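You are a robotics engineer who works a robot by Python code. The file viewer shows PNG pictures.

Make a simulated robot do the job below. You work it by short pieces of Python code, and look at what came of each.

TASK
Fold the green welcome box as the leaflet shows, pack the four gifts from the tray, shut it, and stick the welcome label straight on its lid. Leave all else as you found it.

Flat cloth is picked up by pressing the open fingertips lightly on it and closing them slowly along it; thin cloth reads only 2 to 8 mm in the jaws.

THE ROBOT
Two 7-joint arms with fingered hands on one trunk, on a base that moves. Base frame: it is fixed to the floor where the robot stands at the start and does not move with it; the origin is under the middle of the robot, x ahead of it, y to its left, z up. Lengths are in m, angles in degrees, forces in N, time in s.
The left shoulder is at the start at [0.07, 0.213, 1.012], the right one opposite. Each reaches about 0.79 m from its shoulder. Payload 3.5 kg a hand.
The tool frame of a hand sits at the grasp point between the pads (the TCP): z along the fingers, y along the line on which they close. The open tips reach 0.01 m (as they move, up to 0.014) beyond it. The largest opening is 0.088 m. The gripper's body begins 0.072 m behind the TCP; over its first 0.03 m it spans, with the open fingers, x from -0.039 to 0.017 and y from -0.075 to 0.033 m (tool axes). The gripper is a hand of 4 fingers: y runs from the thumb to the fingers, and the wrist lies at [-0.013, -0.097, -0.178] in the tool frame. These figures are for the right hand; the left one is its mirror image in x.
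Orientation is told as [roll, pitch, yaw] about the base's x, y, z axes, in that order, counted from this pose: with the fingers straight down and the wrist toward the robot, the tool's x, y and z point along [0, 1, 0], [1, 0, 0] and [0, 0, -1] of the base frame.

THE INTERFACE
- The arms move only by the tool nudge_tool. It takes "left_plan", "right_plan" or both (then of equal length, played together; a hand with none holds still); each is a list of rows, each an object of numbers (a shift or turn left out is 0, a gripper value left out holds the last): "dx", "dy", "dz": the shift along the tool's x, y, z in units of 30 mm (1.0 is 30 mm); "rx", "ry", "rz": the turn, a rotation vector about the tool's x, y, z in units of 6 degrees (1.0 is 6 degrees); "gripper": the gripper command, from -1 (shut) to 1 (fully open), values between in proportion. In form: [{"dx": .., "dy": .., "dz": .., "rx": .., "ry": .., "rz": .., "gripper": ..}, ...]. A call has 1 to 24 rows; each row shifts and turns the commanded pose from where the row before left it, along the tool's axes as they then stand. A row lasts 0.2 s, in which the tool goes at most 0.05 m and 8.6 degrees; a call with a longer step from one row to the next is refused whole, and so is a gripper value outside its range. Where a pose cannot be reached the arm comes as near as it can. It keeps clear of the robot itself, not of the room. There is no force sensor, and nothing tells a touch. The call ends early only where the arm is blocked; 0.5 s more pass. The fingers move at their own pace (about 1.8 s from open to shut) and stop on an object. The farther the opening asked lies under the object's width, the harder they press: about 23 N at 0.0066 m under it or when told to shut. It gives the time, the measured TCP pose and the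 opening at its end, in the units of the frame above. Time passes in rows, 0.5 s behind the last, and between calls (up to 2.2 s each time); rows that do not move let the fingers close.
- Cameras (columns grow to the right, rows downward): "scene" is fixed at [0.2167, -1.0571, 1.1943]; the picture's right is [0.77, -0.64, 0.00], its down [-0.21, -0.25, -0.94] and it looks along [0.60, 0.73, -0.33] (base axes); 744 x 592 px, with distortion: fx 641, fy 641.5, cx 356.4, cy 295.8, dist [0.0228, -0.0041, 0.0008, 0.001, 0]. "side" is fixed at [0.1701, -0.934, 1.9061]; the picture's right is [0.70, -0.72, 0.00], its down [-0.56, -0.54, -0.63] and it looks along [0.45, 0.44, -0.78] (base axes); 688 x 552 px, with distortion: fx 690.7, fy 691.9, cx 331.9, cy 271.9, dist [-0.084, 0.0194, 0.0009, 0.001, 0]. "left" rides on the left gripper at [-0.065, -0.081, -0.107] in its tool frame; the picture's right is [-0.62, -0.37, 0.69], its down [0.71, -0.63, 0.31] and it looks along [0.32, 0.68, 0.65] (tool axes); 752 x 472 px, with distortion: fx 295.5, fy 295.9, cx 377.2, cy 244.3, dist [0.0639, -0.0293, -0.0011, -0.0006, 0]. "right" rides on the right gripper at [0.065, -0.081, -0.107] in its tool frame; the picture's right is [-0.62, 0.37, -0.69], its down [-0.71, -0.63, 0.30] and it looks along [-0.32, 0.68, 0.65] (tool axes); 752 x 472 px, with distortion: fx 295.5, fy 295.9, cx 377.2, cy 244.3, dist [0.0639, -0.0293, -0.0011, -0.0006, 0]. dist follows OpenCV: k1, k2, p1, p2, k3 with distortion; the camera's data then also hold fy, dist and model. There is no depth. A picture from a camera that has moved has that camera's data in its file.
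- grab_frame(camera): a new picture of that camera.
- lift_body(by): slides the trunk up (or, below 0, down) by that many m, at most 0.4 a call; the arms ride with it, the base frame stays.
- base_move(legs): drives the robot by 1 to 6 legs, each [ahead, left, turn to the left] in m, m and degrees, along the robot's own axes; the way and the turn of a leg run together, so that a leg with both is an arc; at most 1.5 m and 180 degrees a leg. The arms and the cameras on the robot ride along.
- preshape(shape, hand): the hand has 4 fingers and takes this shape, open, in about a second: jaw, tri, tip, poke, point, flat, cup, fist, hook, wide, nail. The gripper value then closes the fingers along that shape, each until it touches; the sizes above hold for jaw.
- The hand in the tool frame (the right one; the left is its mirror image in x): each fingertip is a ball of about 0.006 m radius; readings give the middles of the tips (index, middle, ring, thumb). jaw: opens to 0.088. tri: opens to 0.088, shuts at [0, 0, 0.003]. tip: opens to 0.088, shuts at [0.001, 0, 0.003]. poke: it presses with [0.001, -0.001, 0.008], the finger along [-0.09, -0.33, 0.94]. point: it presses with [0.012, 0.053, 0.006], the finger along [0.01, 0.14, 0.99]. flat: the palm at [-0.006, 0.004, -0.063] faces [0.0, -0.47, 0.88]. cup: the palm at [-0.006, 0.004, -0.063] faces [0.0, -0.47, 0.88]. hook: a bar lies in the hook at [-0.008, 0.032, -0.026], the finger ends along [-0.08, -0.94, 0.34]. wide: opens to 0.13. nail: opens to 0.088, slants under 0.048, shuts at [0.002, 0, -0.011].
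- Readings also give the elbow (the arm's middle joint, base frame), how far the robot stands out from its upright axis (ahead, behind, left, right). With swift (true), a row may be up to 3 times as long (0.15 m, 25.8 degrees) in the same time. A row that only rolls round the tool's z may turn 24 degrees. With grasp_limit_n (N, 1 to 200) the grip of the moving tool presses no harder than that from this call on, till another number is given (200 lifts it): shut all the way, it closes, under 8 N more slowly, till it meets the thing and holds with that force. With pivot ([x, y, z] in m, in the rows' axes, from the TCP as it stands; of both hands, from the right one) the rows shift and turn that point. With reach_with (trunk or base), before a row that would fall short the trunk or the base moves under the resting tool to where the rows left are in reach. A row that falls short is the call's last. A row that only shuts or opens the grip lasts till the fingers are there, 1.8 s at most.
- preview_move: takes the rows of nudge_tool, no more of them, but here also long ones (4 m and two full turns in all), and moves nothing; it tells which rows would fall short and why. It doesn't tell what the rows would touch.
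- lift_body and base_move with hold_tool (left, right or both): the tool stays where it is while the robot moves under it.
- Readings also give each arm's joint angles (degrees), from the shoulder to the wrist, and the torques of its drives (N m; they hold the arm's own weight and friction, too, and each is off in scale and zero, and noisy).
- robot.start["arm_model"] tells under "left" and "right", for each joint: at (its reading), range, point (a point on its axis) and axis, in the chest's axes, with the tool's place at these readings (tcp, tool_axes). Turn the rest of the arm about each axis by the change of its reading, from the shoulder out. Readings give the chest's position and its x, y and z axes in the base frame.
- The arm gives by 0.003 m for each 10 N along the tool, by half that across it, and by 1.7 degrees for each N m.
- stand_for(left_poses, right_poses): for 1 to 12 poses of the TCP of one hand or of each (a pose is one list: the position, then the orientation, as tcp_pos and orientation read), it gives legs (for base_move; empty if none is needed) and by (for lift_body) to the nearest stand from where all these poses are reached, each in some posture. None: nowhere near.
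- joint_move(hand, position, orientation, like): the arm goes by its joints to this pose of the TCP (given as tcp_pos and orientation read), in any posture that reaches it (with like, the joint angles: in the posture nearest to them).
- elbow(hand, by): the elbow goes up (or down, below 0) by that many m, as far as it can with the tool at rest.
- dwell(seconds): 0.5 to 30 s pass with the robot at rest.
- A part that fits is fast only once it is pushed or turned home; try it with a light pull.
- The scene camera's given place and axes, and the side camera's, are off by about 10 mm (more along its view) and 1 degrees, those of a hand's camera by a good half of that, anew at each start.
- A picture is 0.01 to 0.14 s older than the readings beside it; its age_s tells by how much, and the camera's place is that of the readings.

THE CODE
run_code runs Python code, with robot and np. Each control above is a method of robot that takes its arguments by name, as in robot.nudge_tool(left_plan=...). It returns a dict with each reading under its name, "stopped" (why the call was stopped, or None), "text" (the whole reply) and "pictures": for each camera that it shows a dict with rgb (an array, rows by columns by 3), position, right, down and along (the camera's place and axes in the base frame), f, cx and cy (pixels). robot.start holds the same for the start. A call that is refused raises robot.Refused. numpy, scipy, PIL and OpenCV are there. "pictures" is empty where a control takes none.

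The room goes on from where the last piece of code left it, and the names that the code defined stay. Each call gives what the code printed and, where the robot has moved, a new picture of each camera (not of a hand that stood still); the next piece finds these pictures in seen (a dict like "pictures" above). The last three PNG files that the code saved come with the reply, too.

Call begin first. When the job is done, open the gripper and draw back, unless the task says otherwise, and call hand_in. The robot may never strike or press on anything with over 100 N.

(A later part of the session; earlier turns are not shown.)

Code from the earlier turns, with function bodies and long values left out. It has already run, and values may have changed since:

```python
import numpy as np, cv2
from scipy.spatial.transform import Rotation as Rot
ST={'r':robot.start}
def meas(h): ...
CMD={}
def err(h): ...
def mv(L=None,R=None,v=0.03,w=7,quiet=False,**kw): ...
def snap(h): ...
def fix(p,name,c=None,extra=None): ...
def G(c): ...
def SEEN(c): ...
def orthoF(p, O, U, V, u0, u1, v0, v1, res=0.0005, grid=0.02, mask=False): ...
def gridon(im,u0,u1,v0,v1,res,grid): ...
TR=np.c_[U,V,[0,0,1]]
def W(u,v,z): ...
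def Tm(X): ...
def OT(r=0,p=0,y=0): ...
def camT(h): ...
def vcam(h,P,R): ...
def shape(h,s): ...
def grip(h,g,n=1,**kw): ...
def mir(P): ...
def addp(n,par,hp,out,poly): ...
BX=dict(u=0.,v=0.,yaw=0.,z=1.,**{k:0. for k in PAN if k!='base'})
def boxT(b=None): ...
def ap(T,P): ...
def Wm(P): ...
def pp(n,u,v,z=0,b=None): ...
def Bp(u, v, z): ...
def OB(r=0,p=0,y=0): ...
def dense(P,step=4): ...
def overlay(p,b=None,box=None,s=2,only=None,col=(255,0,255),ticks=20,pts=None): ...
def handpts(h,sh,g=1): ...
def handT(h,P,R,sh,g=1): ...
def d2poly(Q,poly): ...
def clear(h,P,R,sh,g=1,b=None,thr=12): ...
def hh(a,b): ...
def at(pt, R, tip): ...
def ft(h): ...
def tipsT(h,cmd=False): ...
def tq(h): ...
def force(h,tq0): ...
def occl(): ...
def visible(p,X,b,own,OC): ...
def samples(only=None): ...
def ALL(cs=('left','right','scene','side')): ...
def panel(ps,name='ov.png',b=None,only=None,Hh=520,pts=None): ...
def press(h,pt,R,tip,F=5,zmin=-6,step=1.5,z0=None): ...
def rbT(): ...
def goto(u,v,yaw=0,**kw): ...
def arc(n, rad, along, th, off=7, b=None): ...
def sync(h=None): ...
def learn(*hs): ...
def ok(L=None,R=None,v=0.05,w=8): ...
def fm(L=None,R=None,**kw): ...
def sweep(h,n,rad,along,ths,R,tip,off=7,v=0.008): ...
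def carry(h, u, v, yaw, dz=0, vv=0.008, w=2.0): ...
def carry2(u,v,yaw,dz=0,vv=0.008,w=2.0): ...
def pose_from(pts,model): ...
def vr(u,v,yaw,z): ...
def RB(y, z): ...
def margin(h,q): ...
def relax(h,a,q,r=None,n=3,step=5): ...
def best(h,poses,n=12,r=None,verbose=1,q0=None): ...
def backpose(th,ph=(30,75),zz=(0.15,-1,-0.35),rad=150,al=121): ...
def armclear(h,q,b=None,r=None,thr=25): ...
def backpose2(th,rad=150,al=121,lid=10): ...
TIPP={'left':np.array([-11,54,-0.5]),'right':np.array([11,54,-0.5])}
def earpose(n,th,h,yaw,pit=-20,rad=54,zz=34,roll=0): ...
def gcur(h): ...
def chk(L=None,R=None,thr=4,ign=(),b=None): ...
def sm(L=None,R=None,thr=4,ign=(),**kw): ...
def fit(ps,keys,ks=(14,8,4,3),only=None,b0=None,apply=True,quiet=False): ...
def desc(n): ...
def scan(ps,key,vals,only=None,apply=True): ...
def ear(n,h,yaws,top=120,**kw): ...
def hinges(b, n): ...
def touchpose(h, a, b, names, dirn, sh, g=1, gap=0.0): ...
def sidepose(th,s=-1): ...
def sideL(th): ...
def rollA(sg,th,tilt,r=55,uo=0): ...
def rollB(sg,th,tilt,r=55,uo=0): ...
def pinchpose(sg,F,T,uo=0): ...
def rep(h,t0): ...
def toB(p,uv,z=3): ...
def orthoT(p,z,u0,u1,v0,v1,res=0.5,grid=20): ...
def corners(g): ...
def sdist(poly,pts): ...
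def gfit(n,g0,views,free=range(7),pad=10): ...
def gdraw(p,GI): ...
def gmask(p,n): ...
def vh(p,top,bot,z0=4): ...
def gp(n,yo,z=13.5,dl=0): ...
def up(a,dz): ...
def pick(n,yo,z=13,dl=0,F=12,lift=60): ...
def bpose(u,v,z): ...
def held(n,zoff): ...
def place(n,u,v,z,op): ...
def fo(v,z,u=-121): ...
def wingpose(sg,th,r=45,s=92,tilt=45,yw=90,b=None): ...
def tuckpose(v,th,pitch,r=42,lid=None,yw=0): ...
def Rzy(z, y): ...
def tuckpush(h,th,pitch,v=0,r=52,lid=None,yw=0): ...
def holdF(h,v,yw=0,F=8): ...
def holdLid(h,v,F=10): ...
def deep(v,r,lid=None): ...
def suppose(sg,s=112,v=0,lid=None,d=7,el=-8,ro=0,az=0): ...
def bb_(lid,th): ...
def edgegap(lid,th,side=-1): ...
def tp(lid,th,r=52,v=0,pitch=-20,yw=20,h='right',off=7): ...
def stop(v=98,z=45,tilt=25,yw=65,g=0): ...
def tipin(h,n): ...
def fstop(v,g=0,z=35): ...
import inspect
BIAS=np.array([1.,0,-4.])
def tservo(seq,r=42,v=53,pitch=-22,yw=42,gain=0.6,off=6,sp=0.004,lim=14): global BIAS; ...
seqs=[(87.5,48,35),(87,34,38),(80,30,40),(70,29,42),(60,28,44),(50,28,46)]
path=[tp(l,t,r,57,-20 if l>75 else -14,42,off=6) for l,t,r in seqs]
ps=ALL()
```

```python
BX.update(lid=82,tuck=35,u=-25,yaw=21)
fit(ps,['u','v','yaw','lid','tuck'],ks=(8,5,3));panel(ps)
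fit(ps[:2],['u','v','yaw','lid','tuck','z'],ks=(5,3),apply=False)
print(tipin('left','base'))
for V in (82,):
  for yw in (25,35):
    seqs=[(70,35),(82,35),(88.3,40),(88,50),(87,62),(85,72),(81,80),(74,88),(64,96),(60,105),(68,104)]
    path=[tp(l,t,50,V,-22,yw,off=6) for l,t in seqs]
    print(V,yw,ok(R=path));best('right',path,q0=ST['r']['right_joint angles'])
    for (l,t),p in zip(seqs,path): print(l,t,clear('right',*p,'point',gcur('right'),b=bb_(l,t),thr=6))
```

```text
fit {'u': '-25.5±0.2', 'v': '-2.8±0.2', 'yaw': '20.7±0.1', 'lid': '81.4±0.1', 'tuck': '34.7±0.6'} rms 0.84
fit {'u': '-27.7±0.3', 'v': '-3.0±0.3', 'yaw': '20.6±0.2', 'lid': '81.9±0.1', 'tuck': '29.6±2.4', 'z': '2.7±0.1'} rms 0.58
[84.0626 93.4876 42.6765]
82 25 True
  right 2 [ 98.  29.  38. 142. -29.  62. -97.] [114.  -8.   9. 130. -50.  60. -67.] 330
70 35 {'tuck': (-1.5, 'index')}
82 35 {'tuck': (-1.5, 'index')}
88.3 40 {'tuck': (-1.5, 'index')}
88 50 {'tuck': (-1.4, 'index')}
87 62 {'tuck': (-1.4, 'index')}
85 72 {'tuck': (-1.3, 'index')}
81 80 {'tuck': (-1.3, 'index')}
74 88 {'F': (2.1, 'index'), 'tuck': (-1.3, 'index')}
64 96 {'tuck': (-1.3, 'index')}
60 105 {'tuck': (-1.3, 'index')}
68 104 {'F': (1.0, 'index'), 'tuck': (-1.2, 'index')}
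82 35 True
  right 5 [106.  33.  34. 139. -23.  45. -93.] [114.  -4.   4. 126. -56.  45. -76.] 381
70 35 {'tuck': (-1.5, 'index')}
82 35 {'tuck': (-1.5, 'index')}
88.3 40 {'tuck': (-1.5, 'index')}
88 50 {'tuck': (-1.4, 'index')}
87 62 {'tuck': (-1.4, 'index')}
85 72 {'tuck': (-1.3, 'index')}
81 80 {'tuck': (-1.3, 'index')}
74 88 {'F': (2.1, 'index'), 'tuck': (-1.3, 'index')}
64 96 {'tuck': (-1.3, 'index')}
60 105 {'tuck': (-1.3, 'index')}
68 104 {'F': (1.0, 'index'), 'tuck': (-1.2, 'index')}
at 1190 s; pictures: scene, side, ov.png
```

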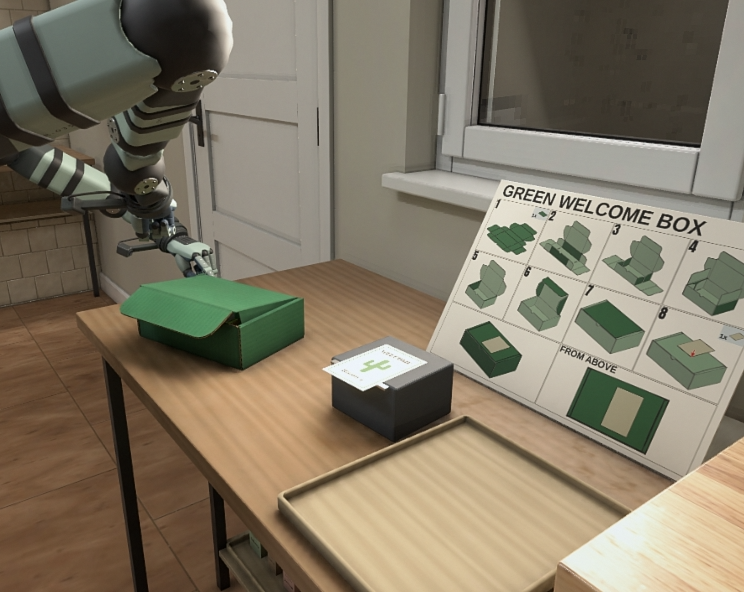

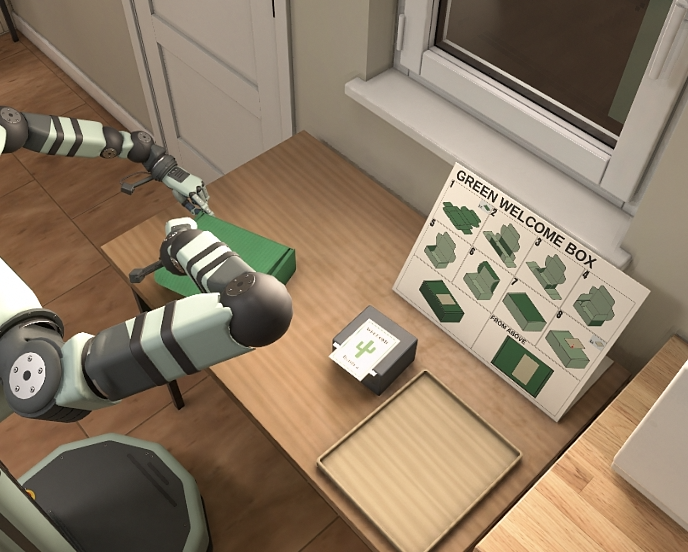

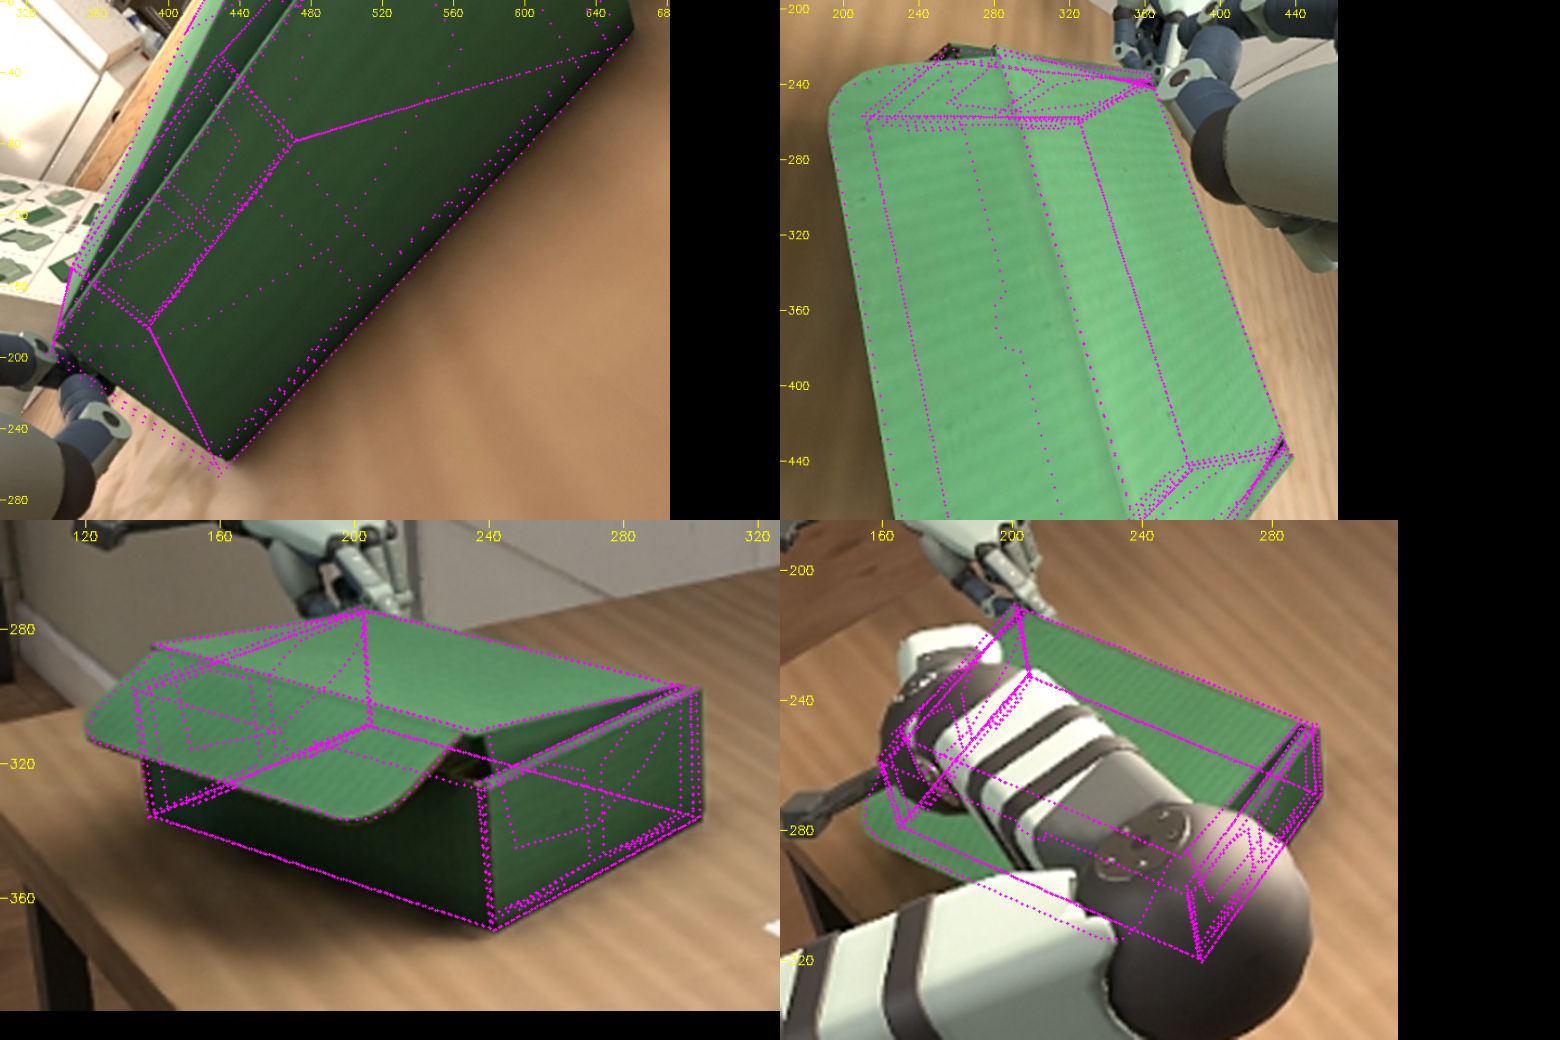

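```python
def tipB(h='right'): return ap(np.linalg.inv(boxT()['base']),tipsT(h)[0])+[0,0,BX['z']]
def vstep(l,t,r=51,off=5.8,gain=1.0,dv=0,sp=0.005,guess=None,mx=14):
    global ps
    d=ap(np.linalg.inv(boxT()['base']),pp('tuck',288.5+r,0,-off,bb_(l,t)))+[0,0,BX['z']]-tipB();d[1]=dv;d*=gain
    n=np.linalg.norm(d)
    if n>mx:d*=mx/n
    dw=TR@Rot.from_euler('z',BX['yaw'],degrees=True).as_matrix()@d/1000
    mv(R=(CMD['right'][0]+dw,CMD['right'][1]),v=sp,quiet=True)
    g=guess or ((BX['lid']+2*l)/3,(BX['tuck']+2*t)/3);BX['lid'],BX['tuck']=g
    ps=ALL();fit(ps,['u','v','yaw','lid','tuck'],ks=(7,4,3),quiet=True)
    e=err('right')
    print((l,t),'->',{k:round(BX[k],1) for k in('u','v','yaw','lid','tuck')},'r,v,off',np.round(tipin('right','tuck')-[288.5,0,0],1),'tipB',np.round(tipB(),1),'err',round(np.linalg.norm(e[0])*1000,1),np.round(np.linalg.norm(e[1]),1),'L',np.round(tipB('left'),1))
path=[tp(l,t,51,84,-22,33,off=6) for l,t in [(68,35),(80,35),(86,36),(88.3,40)]]
fm(R=path,v=0.01)
BX.update(lid=88,tuck=37)
ps=ALL();fit(ps,['u','v','yaw','lid','tuck'],ks=(7,4,3))
for l,t in [(88.2,48),(87.8,56),(87,64)]: vstep(l,t)
panel(ps)
```

```text
right [0.5232, -0.1366, 0.7931] [0.0, -22.2, 50.7] gap 0.0 err mm [-0.8  2.3  2.4] deg [ 0.2 -0.1  0.3]
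fit {'u': '-26.1±0.2', 'v': '-3.8±0.2', 'yaw': '21.4±0.1', 'lid': '88.0±0.1', 'tuck': '38.0±1.3'} rms 1.08
(88.2, 48) -> {'u': -23.8, 'v': -3.6, 'yaw': 20.5, 'lid': 87.8, 'tuck': 43.8} r,v,off [51.4 86.  -4.7] tipB [-112.1   86.    46. ] err 3.5 0.4 L [82.3 95.  43.9]
(87.8, 56) -> {'u': -23.0, 'v': -3.1, 'yaw': 20.6, 'lid': 87.5, 'tuck': 49.1} r,v,off [55.2 86.  -0.8] tipB [-109.1   86.    38. ] err 4.7 0.8 L [81.6 94.7 44. ]
(87, 64) -> {'u': -20.7, 'v': -1.3, 'yaw': 20.3, 'lid': 87.6, 'tuck': 52.2} r,v,off [55.  88.2 -0.9] tipB [-106.8   88.2   35.9] err 5.6 1.4 L [81.2 93.7 44.2]
at 1197 s; pictures: scene, right, left, side, ov.png
```

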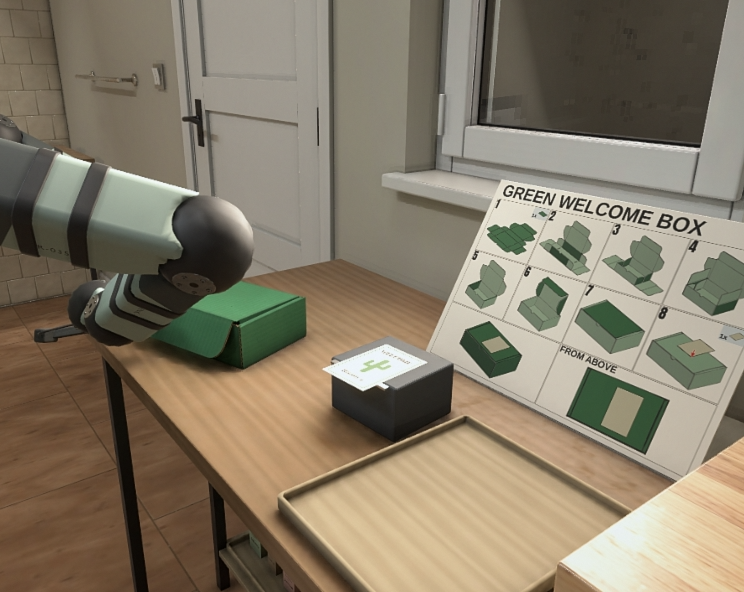

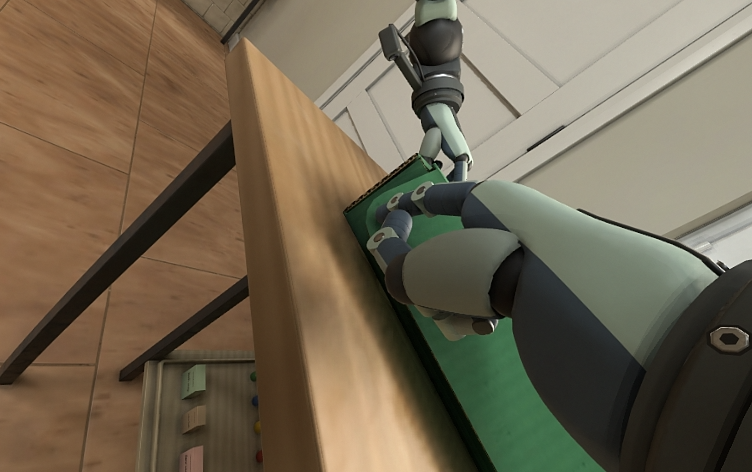

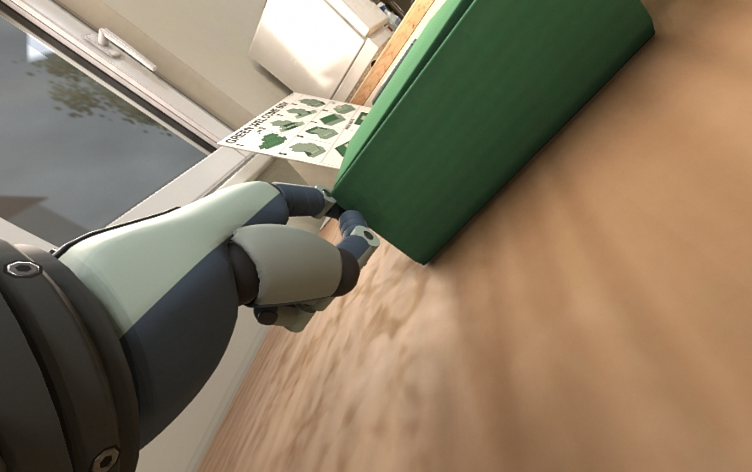

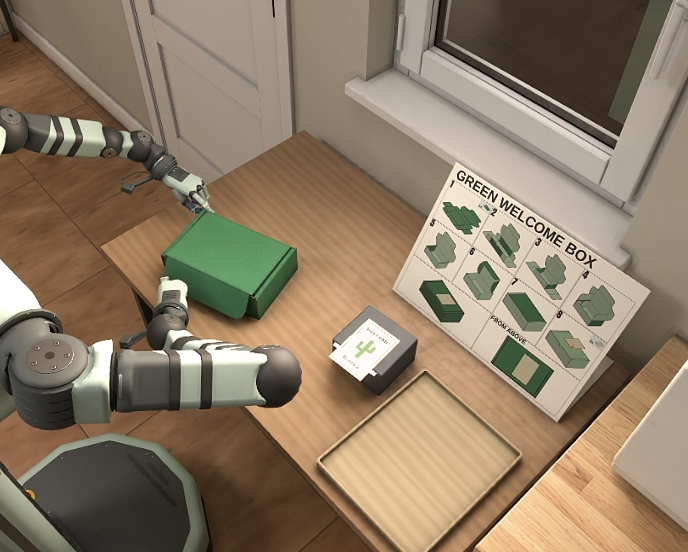

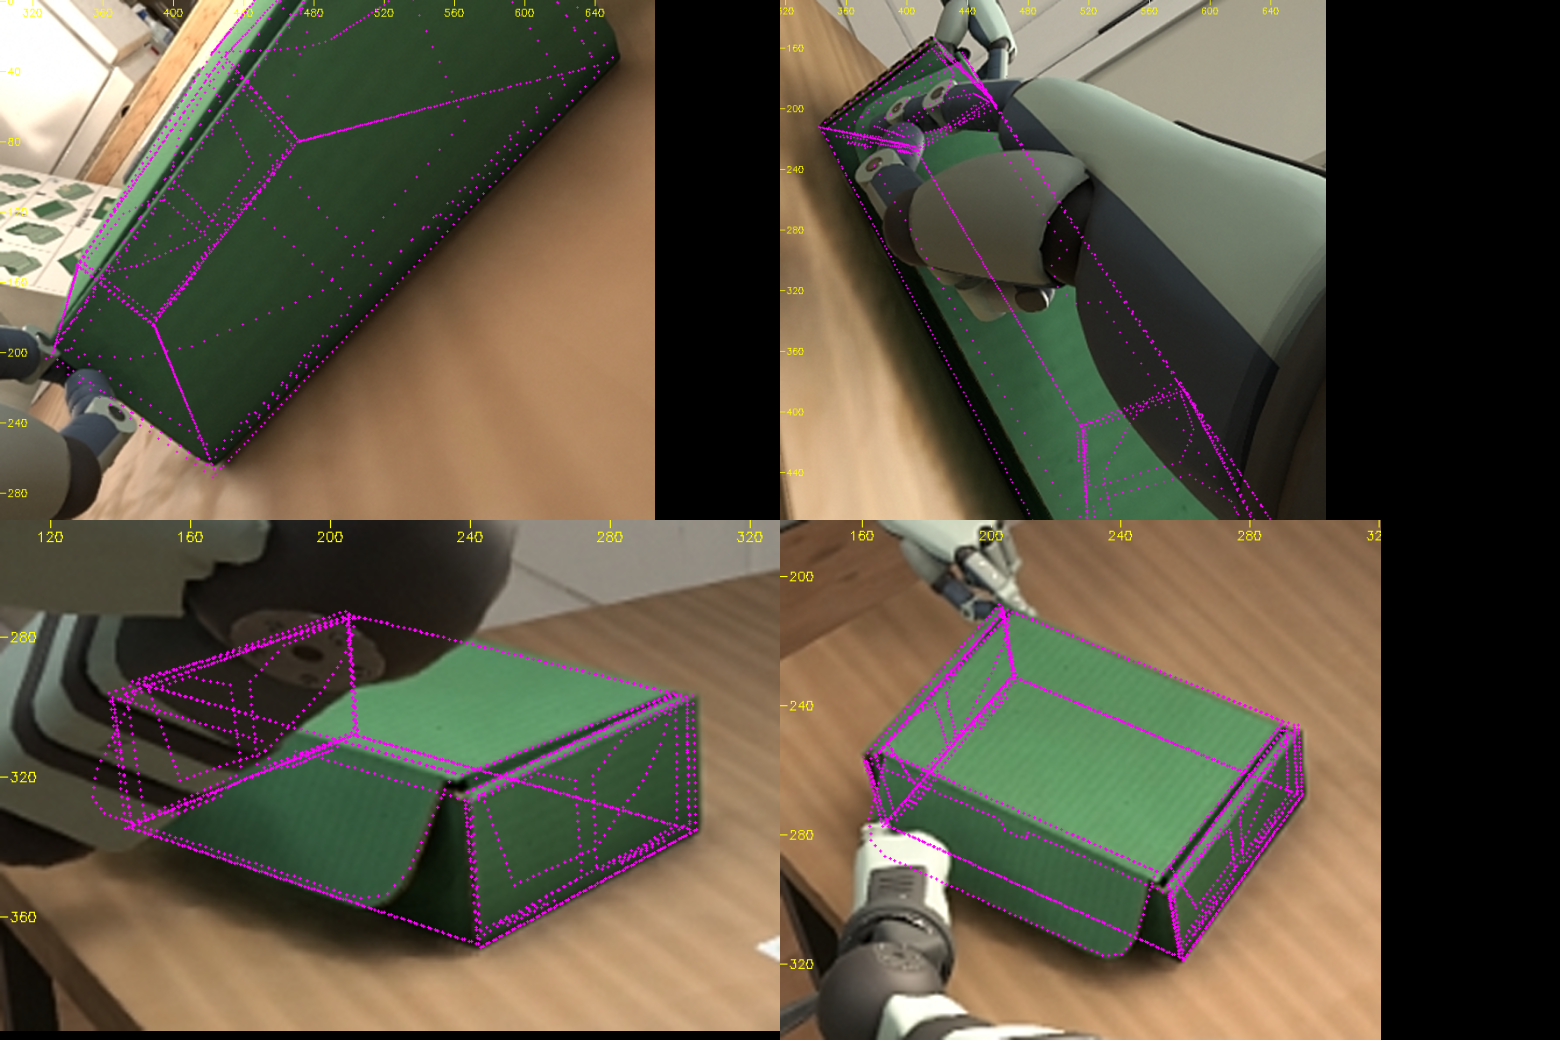

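```python
BX['tuck']=57
Rr=CMD['right'][1]
path=[at(Bp(u,84,z),Rr,TIPP['right']) for u,z in [(-113,46),(-122,58),(-134,70),(-146,78)]]
fm(R=path,v=0.008)
BX.update(lid=83,tuck=38,u=-25)
ps=ALL();scan(ps,'lid',np.arange(76,90,1.));scan(ps,'tuck',np.arange(28,50,2.));fit(ps,['u','v','yaw','lid','tuck'],ks=(7,4,3));panel(ps)
TE=np.array(TIPP['right'])-8*np.array([0.01,0.14,0.99])
def ep(l,t,v=74,pitch=-12,yw=33,g=0):
    e=ap(np.linalg.inv(boxT()['base']),pp('tuck',351.5,v,0,bb_(l,t)))+[-7.3-g,0,BX['z']-2]
    return at(Bp(*e),OB(0,pitch,yw),TE)
seqs=[(82,38),(81,48),(79,58),(75,68),(70,77),(64,85),(58,94)]
for pt,yw in((-12,33),(-8,25),(-15,25)):
    path=[ep(l,t,74,pt,yw) for l,t in seqs];print(pt,yw,ok(R=path));best('right',path,q0=ST['r']['right_joint angles'])
    print([clear('right',*p,'point',gcur('right'),b=bb_(l,t),thr=6) for (l,t),p in zip(seqs,path)])
```

```text
right [0.5002, -0.1461, 0.8216] [0.0, -21.8, 50.5] gap 0.0807 err mm [ 1.3 -0.1  1.5] deg [-0.2  0.1  0. ]
scan lid 83.0 {'left': (82.0, 35.7), 'right': (83.0, 17.4), 'scene': (82.0, 29.7), 'side': (84.0, 24.2)}
scan tuck 34.0 {'left': (28.0, 0.0), 'right': (34.0, 10.0), 'scene': (36.0, 6.9), 'side': (48.0, 1.6)}
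fit {'u': '-23.3±0.2', 'v': '-4.6±0.2', 'yaw': '22.1±0.1', 'lid': '82.3±0.1', 'tuck': '35.9±0.5'} rms 0.95
-12 33 True
  right 8 [ 77.  46.  68. 136.  14.  46. -91.] [ 39.  34. 131. 129.  64.  44. -89.] 148
[{'tuck': (-1.1, 'index')}, {'tuck': (-1.1, 'index')}, {'tuck': (-1.1, 'index')}, {'tuck': (-1.1, 'index')}, {'tuck': (-1.1, 'index')}, {'tuck': (-1.1, 'index')}, {'tuck': (-1.1, 'index')}]
-8 25 True
  right 6 [ 83.  36.  69. 138.  35.  55. -60.] [ 59.  33. 112. 131.  70.  49. -60.] 152
[{'tuck': (-1.1, 'index')}, {'tuck': (-1.1, 'index')}, {'tuck': (-1.1, 'index')}, {'tuck': (-1.1, 'index')}, {'tuck': (-1.1, 'index')}, {'tuck': (-1.1, 'index')}, {'tuck': (-1.1, 'index')}]
-15 25 True
  right 6 [ 96.  27.  32. 138. -28.  58. -94.] [125. -11.  10. 133. -33.  52. -47.] 356
[{'tuck': (-1.1, 'index')}, {'tuck': (-1.1, 'index')}, {'tuck': (-1.1, 'index')}, {'tuck': (-1.1, 'index')}, {'tuck': (-1.1, 'index')}, {'tuck': (-1.1, 'index')}, {'tuck': (-1.1, 'index')}]
at 1199 s; pictures: scene, right, side, ov.png
```

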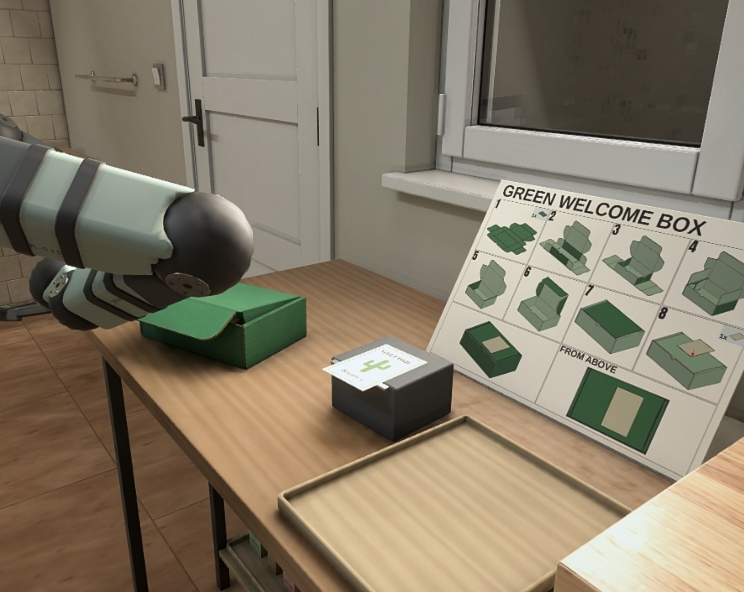

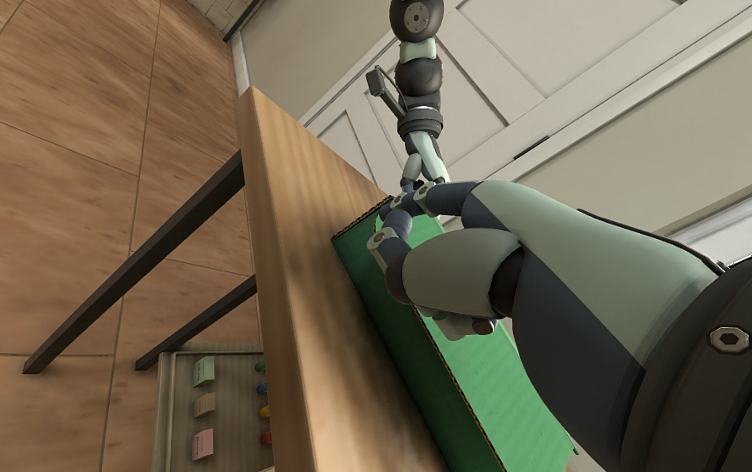

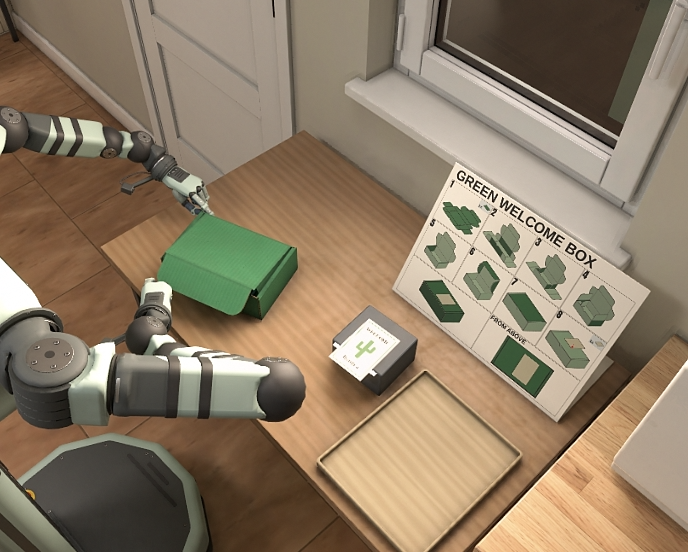

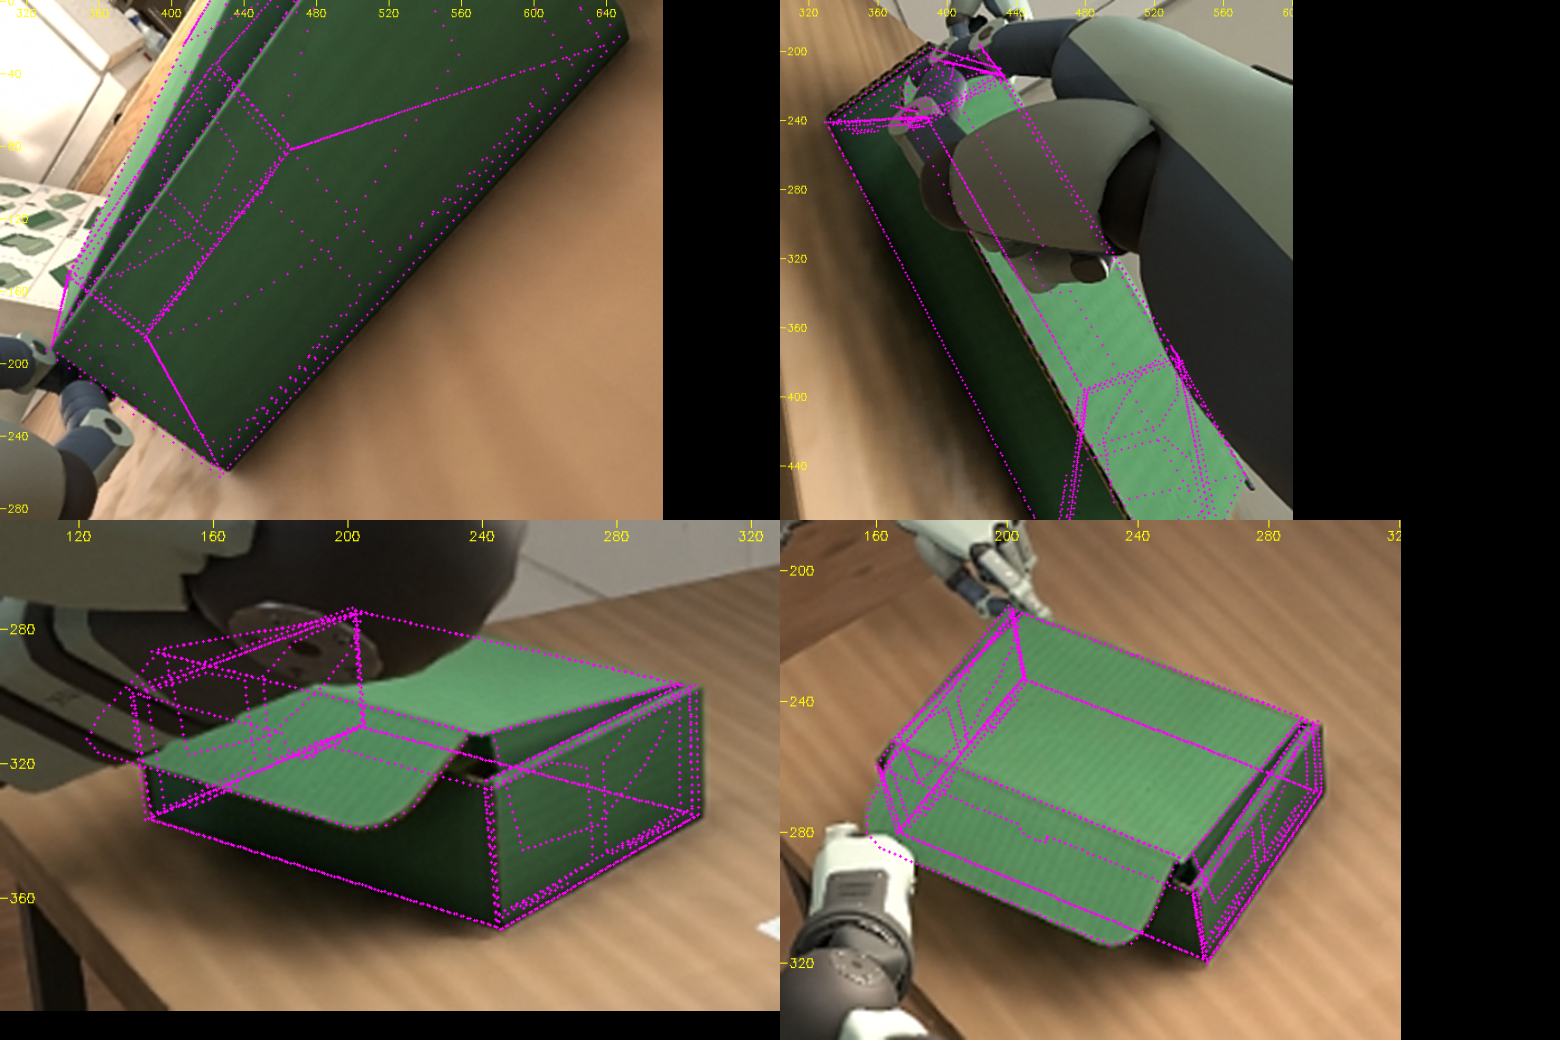

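```python
def axB():
    P,R=meas('right')[:2] if isinstance(meas('right'),tuple) else (None,None)
    a=tipsT('right')[0]-8*(TR.T@R@np.array([0.01,0.14,0.99]))
    return ap(np.linalg.inv(boxT()['base']),a)+[0,0,BX['z']]
def estep(l,t,gain=1.0,dv=0,sp=0.005,mx=22,lead=0):
    global ps
    e=ap(np.linalg.inv(boxT()['base']),pp('tuck',351.5,74,0,bb_(l,t)))+[-7.3+lead,0,BX['z']-2]
    d=e-axB();d[1]=dv;d*=gain;n=np.linalg.norm(d)
    if n>mx:d*=mx/n
    dw=TR@Rot.from_euler('z',BX['yaw'],degrees=True).as_matrix()@d/1000
    mv(R=(CMD['right'][0]+dw,CMD['right'][1]),v=sp,quiet=True)
    BX['lid'],BX['tuck']=l,t-3
    ps=ALL();fit(ps,['u','v','yaw','lid','tuck'],ks=(7,4,3),quiet=True)
    er=err('right');e2=ap(np.linalg.inv(boxT()['base']),pp('tuck',351.5,74,0))+[0,0,BX['z']]
    print((l,t),'->',{k:round(BX[k],1) for k in('u','v','yaw','lid','tuck')},'axB',np.round(axB(),1),'edge',np.round(e2,1),'err',round(np.linalg.norm(er[0])*1000,1),np.round(np.linalg.norm(er[1]),1),'L',np.round(tipB('left'),1))
fm(R=[ep(82.3,36,g=16),ep(82.3,36,g=3)],v=0.008)
print(axB())
for l,t in [(81.5,42),(80.5,52),(78,61)]: estep(l,t)
panel(ps)
```

```text
right [0.5114, -0.1594, 0.8036] [0.3, -12.2, 51.8] gap 0.0807 err mm [1.8 1.3 1.2] deg [0.3 0.1 0.1]
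[-133.9328   73.6116   59.1394]
(81.5, 42) -> {'u': -22.4, 'v': -4.4, 'yaw': 21.6, 'lid': 81.9, 'tuck': 37.8} axB [-130.9   73.3   55.2] edge [-123.8   74.    60.5] err 1.7 0.3 L [81.6 94.2 44.7]
(80.5, 52) -> {'u': -19.2, 'v': -3.1, 'yaw': 21.5, 'lid': 81.7, 'tuck': 44.5} axB [-128.1   73.3   52.5] edge [-119.9   74.    55. ] err 2.9 0.3 L [80.4 92.3 43.9]
(78, 61) -> {'u': -17.0, 'v': -2.5, 'yaw': 21.7, 'lid': 77.8, 'tuck': 61.2} axB [-120.5   71.4   48.3] edge [-108.6   74.    54.2] err 0.9 0.3 L [78.9 93.3 43.5]
at 1204 s; pictures: scene, right, side, ov.png
```

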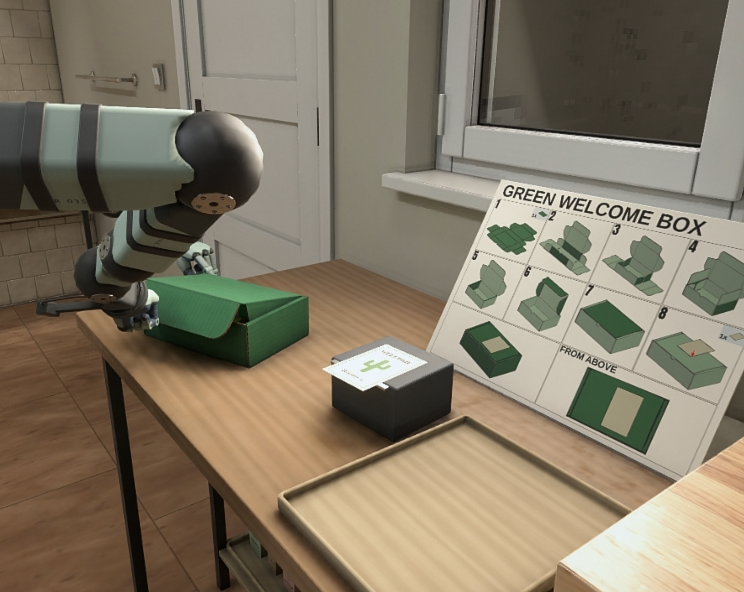

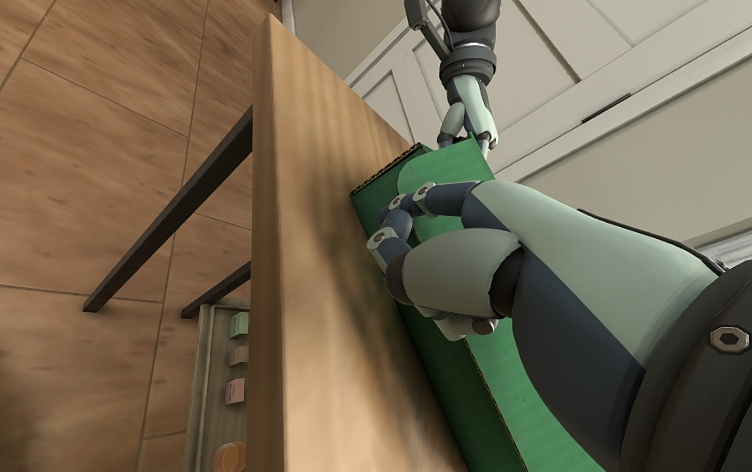

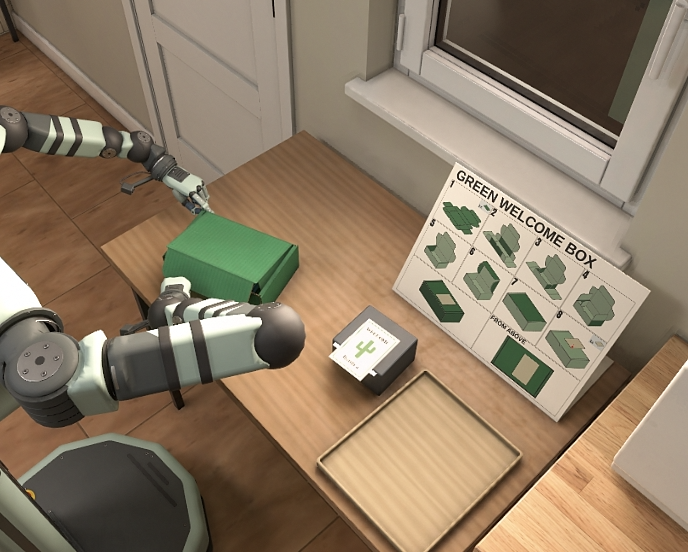

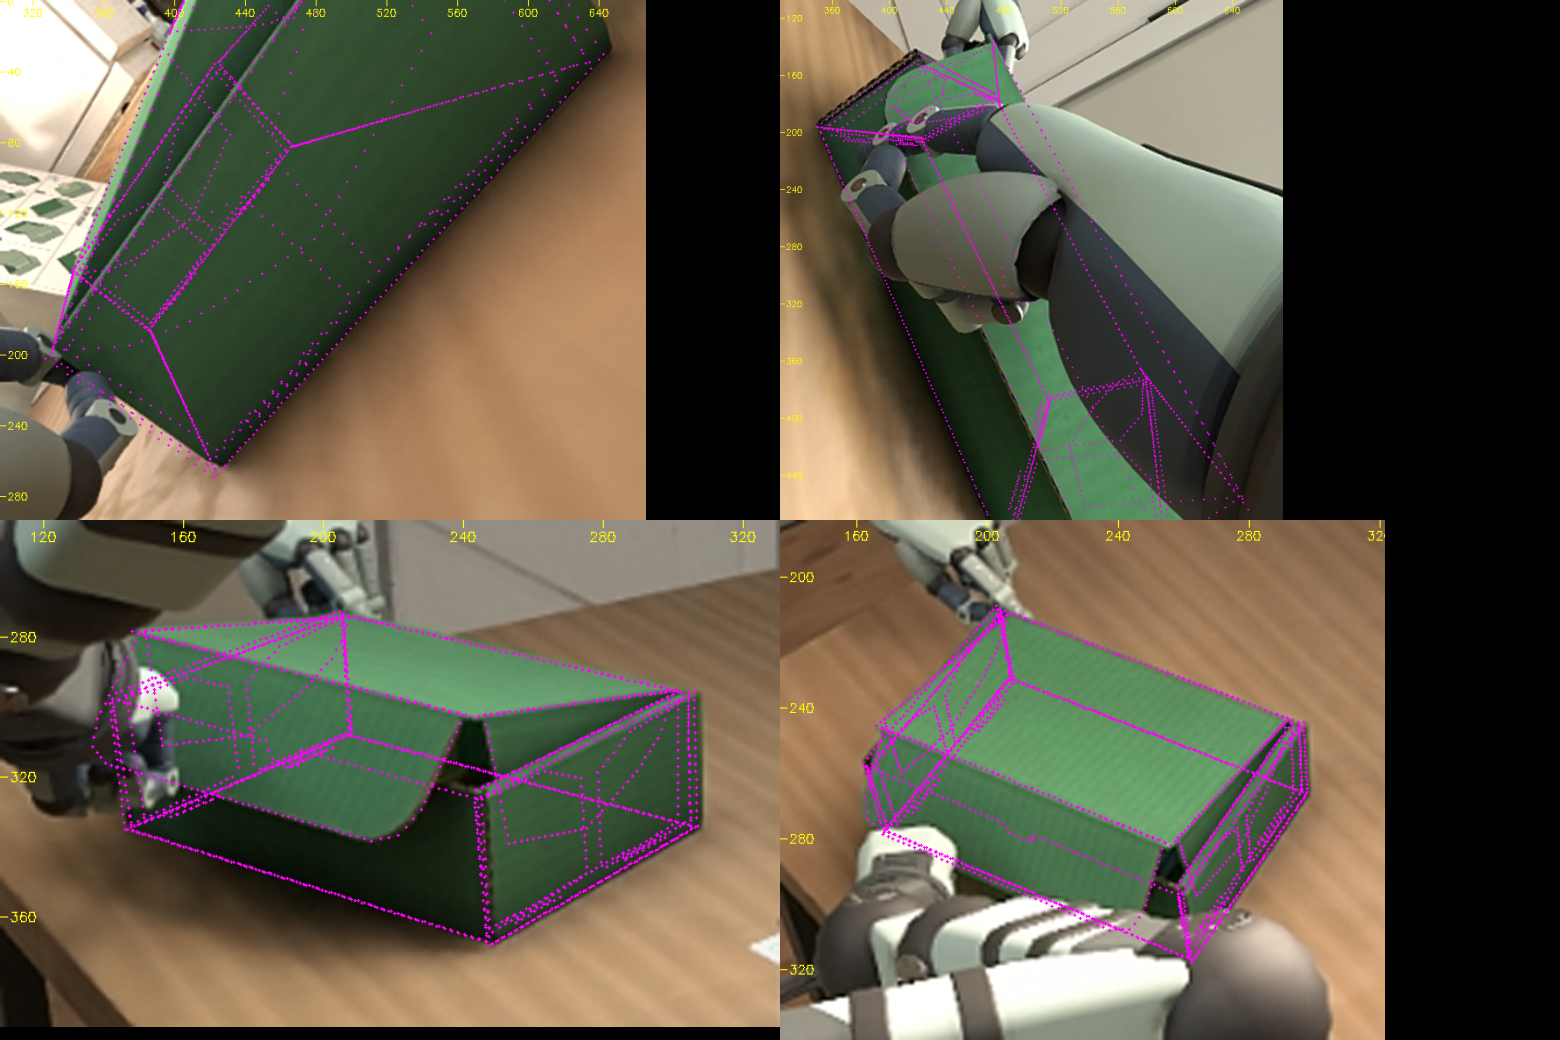

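```python
def estep(l,t,gain=1.0,dv=0,sp=0.006,mx=25):
    global ps
    ed=lambda b:ap(np.linalg.inv(boxT()['base']),pp('tuck',351.5,74,0,b))+[0,0,BX['z']]
    d=ed(bb_(l,t))-ed(BX);d[1]=dv;d*=gain;n=np.linalg.norm(d)
    if n>mx:d*=mx/n
    dw=TR@Rot.from_euler('z',BX['yaw'],degrees=True).as_matrix()@d/1000
    fm(R=(CMD['right'][0]+dw,CMD['right'][1]),v=sp,quiet=True)
    BX['lid'],BX['tuck']=l,t-1
    ps=ALL();fit(ps,['u','v','yaw','lid','tuck'],ks=(7,4,3),quiet=True)
    er=err('right')
    print((l,t),'->',{k:round(BX[k],1) for k in('u','v','yaw','lid','tuck')},'axB',np.round(axB(),1),'edge',np.round(ed(BX),1),'err',round(np.linalg.norm(er[0])*1000,1),np.round(np.linalg.norm(er[1]),1),'L',np.round(tipB('left'),1))
for l,t in [(74,70),(69,78),(63,86),(58,93)]: estep(l,t)
panel(ps)
```

```text
(74, 70) -> {'u': -17.6, 'v': -1.6, 'yaw': 20.9, 'lid': 73.4, 'tuck': 68.4} axB [-112.2   74.2   57.6] edge [-103.3   74.    63.1] err 2.5 0.4 L [79.9 94.7 43.3]
(69, 78) -> {'u': -18.0, 'v': -2.2, 'yaw': 21.4, 'lid': 69.7, 'tuck': 74.2} axB [-102.9   74.1   62.7] edge [-98.5  74.   70.4] err 1.7 0.3 L [79.7 93.9 44.3]
(63, 86) -> {'u': -18.2, 'v': -3.0, 'yaw': 21.8, 'lid': 62.7, 'tuck': 86.8} axB [-90.9  75.8  74.5] edge [-86.1  74.   83.3] err 2.2 0.3 L [78.6 96.  43.3]
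(58, 93) -> {'u': -18.4, 'v': -2.7, 'yaw': 21.9, 'lid': 58.2, 'tuck': 93.8} axB [-81.7  73.6  83.9] edge [-77.9  74.   91.8] err 1.0 0.2 L [78.4 95.5 43.8]
at 1208 s; pictures: scene, right, left, side, ov.png
```

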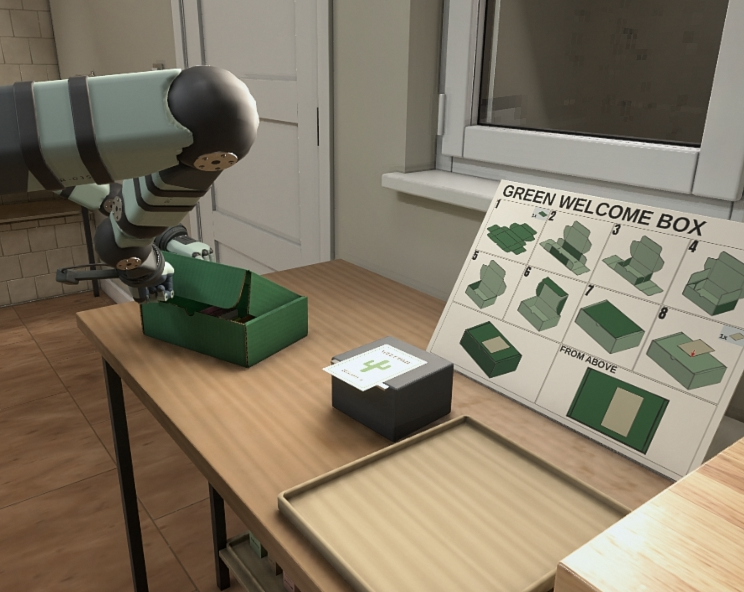

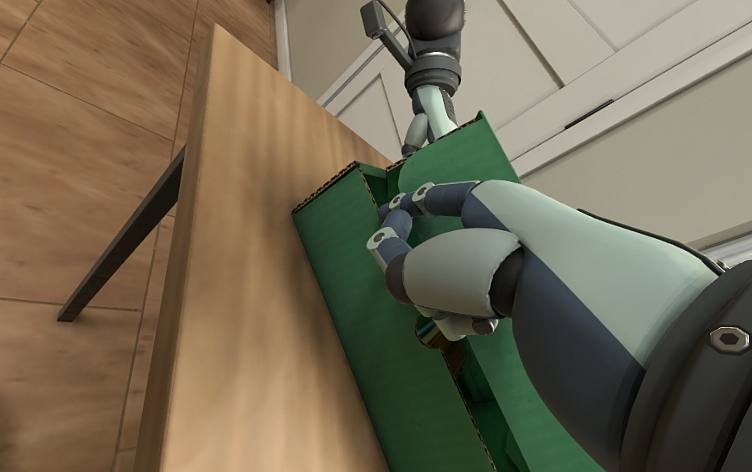

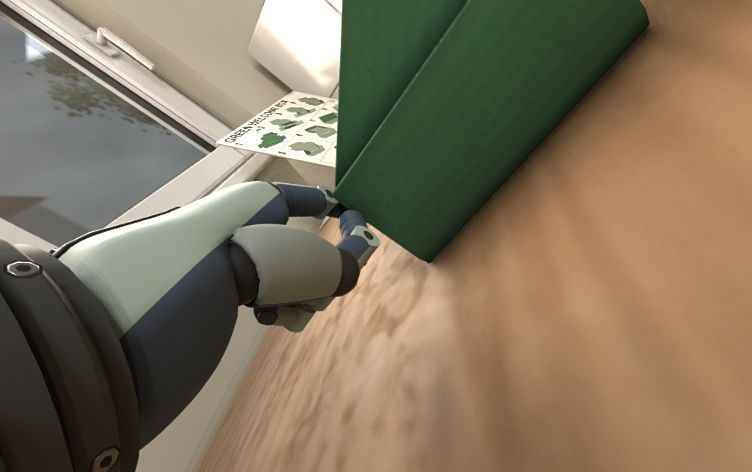

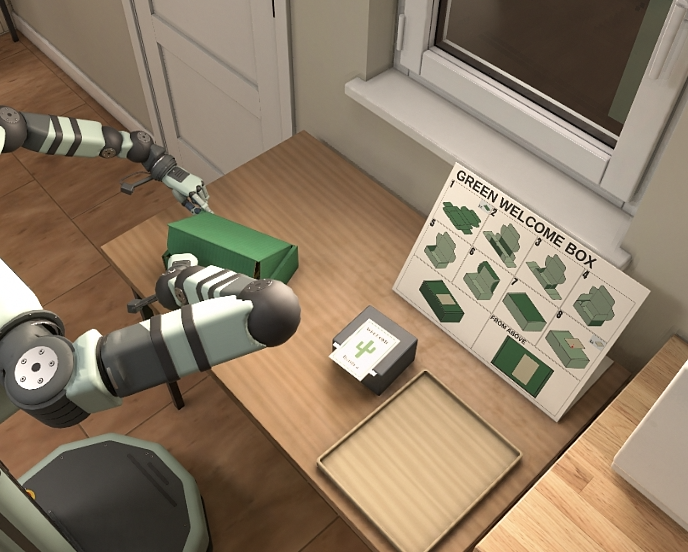

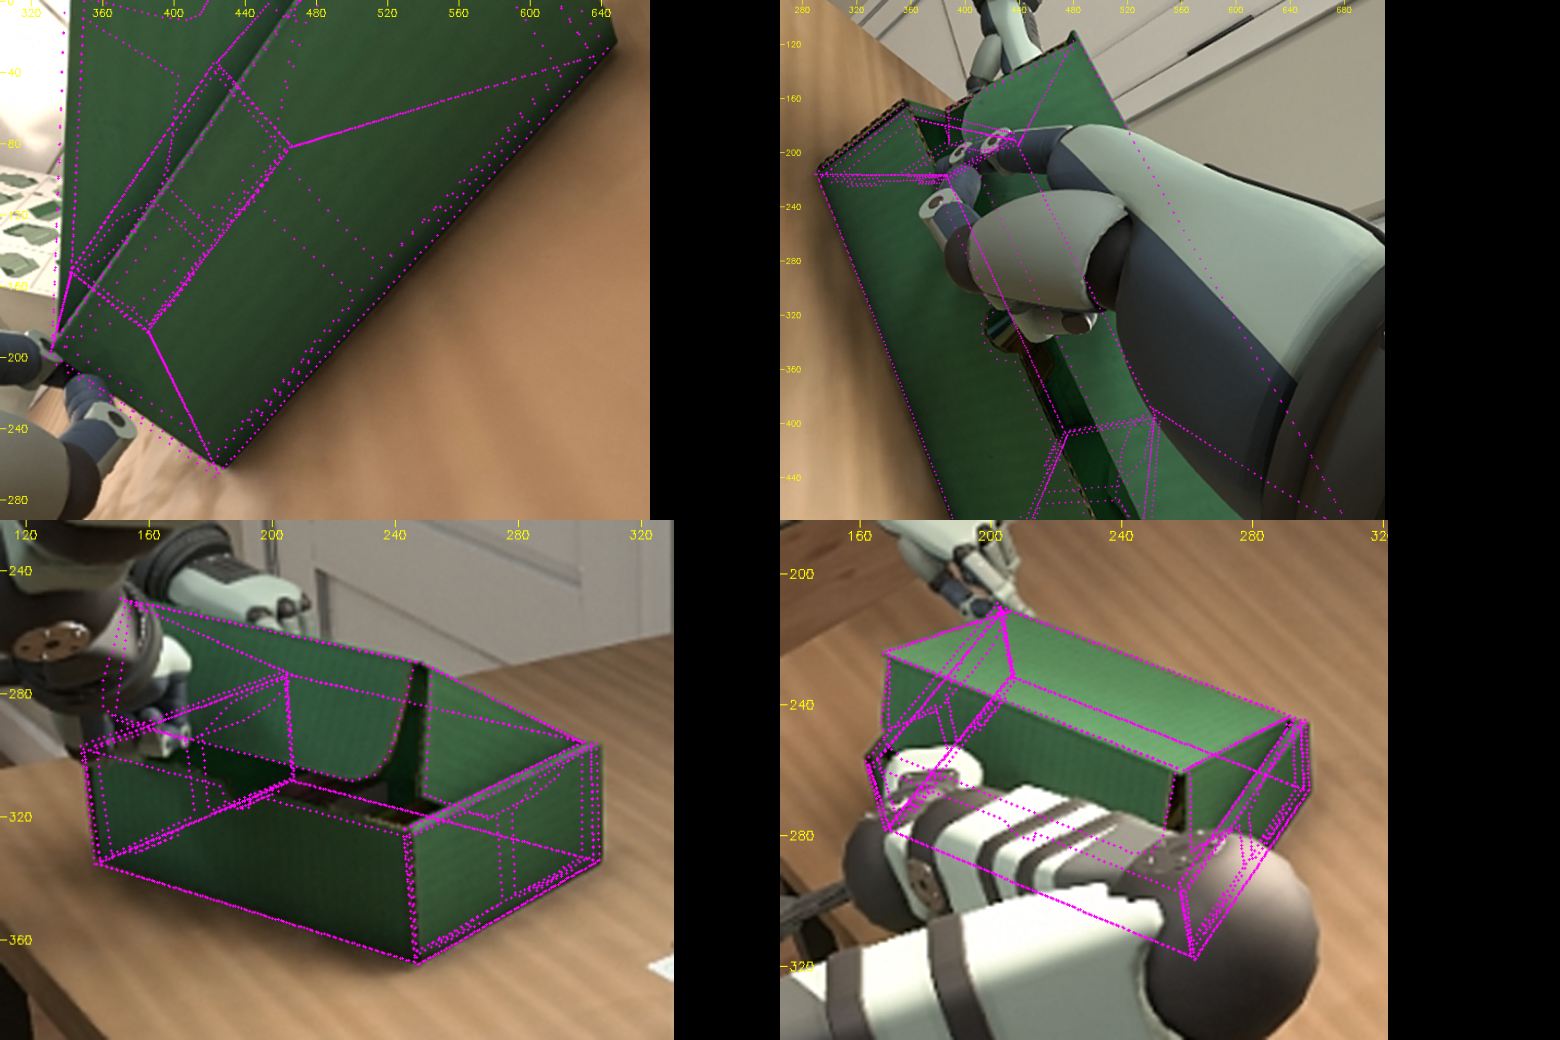

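```python
ed=lambda b:ap(np.linalg.inv(boxT()['base']),pp('tuck',351.5,74,0,b))+[0,0,BX['z']]
P0,R0=CMD['right'];Rb=TR@Rot.from_euler('z',BX['yaw'],degrees=True).as_matrix()
path=[(P0+Rb@(ed(bb_(58,t))-ed(BX)+[-g,0,0])/1000,R0) for t,g in[(82,0),(70,0),(58,2),(52,10)]]
fm(R=path,v=0.007)
BX.update(tuck=66)
ps=ALL();scan(ps,'lid',np.arange(50,66,1.));scan(ps,'tuck',np.arange(50,84,2.));fit(ps,['u','v','yaw','lid','tuck'],ks=(7,4,3));
fit(ps,['F','B'],ks=(5,3),apply=False)
panel(ps)
```

```text
STOP None {'right': (array([ 0.0022, -0.0005,  0.0005]), array([  5.5567, -10.7596,  51.5457]))}
Traceback (most recent call last):
  File "code170", line 5, in <module>
    fm(R=path,v=0.007)
    ~~^^^^^^^^^^^^^^^^
  File "code28", line 13, in fm
    r=mv(L=L,R=R,**kw);learn(*[h for h,x in(('left',L),('right',R)) if x is not None]);return r
  File "code5", line 63, in mv
    raise RuntimeError('move fell short')
RuntimeError: move fell short
at 1210 s; pictures: scene, right, side
```

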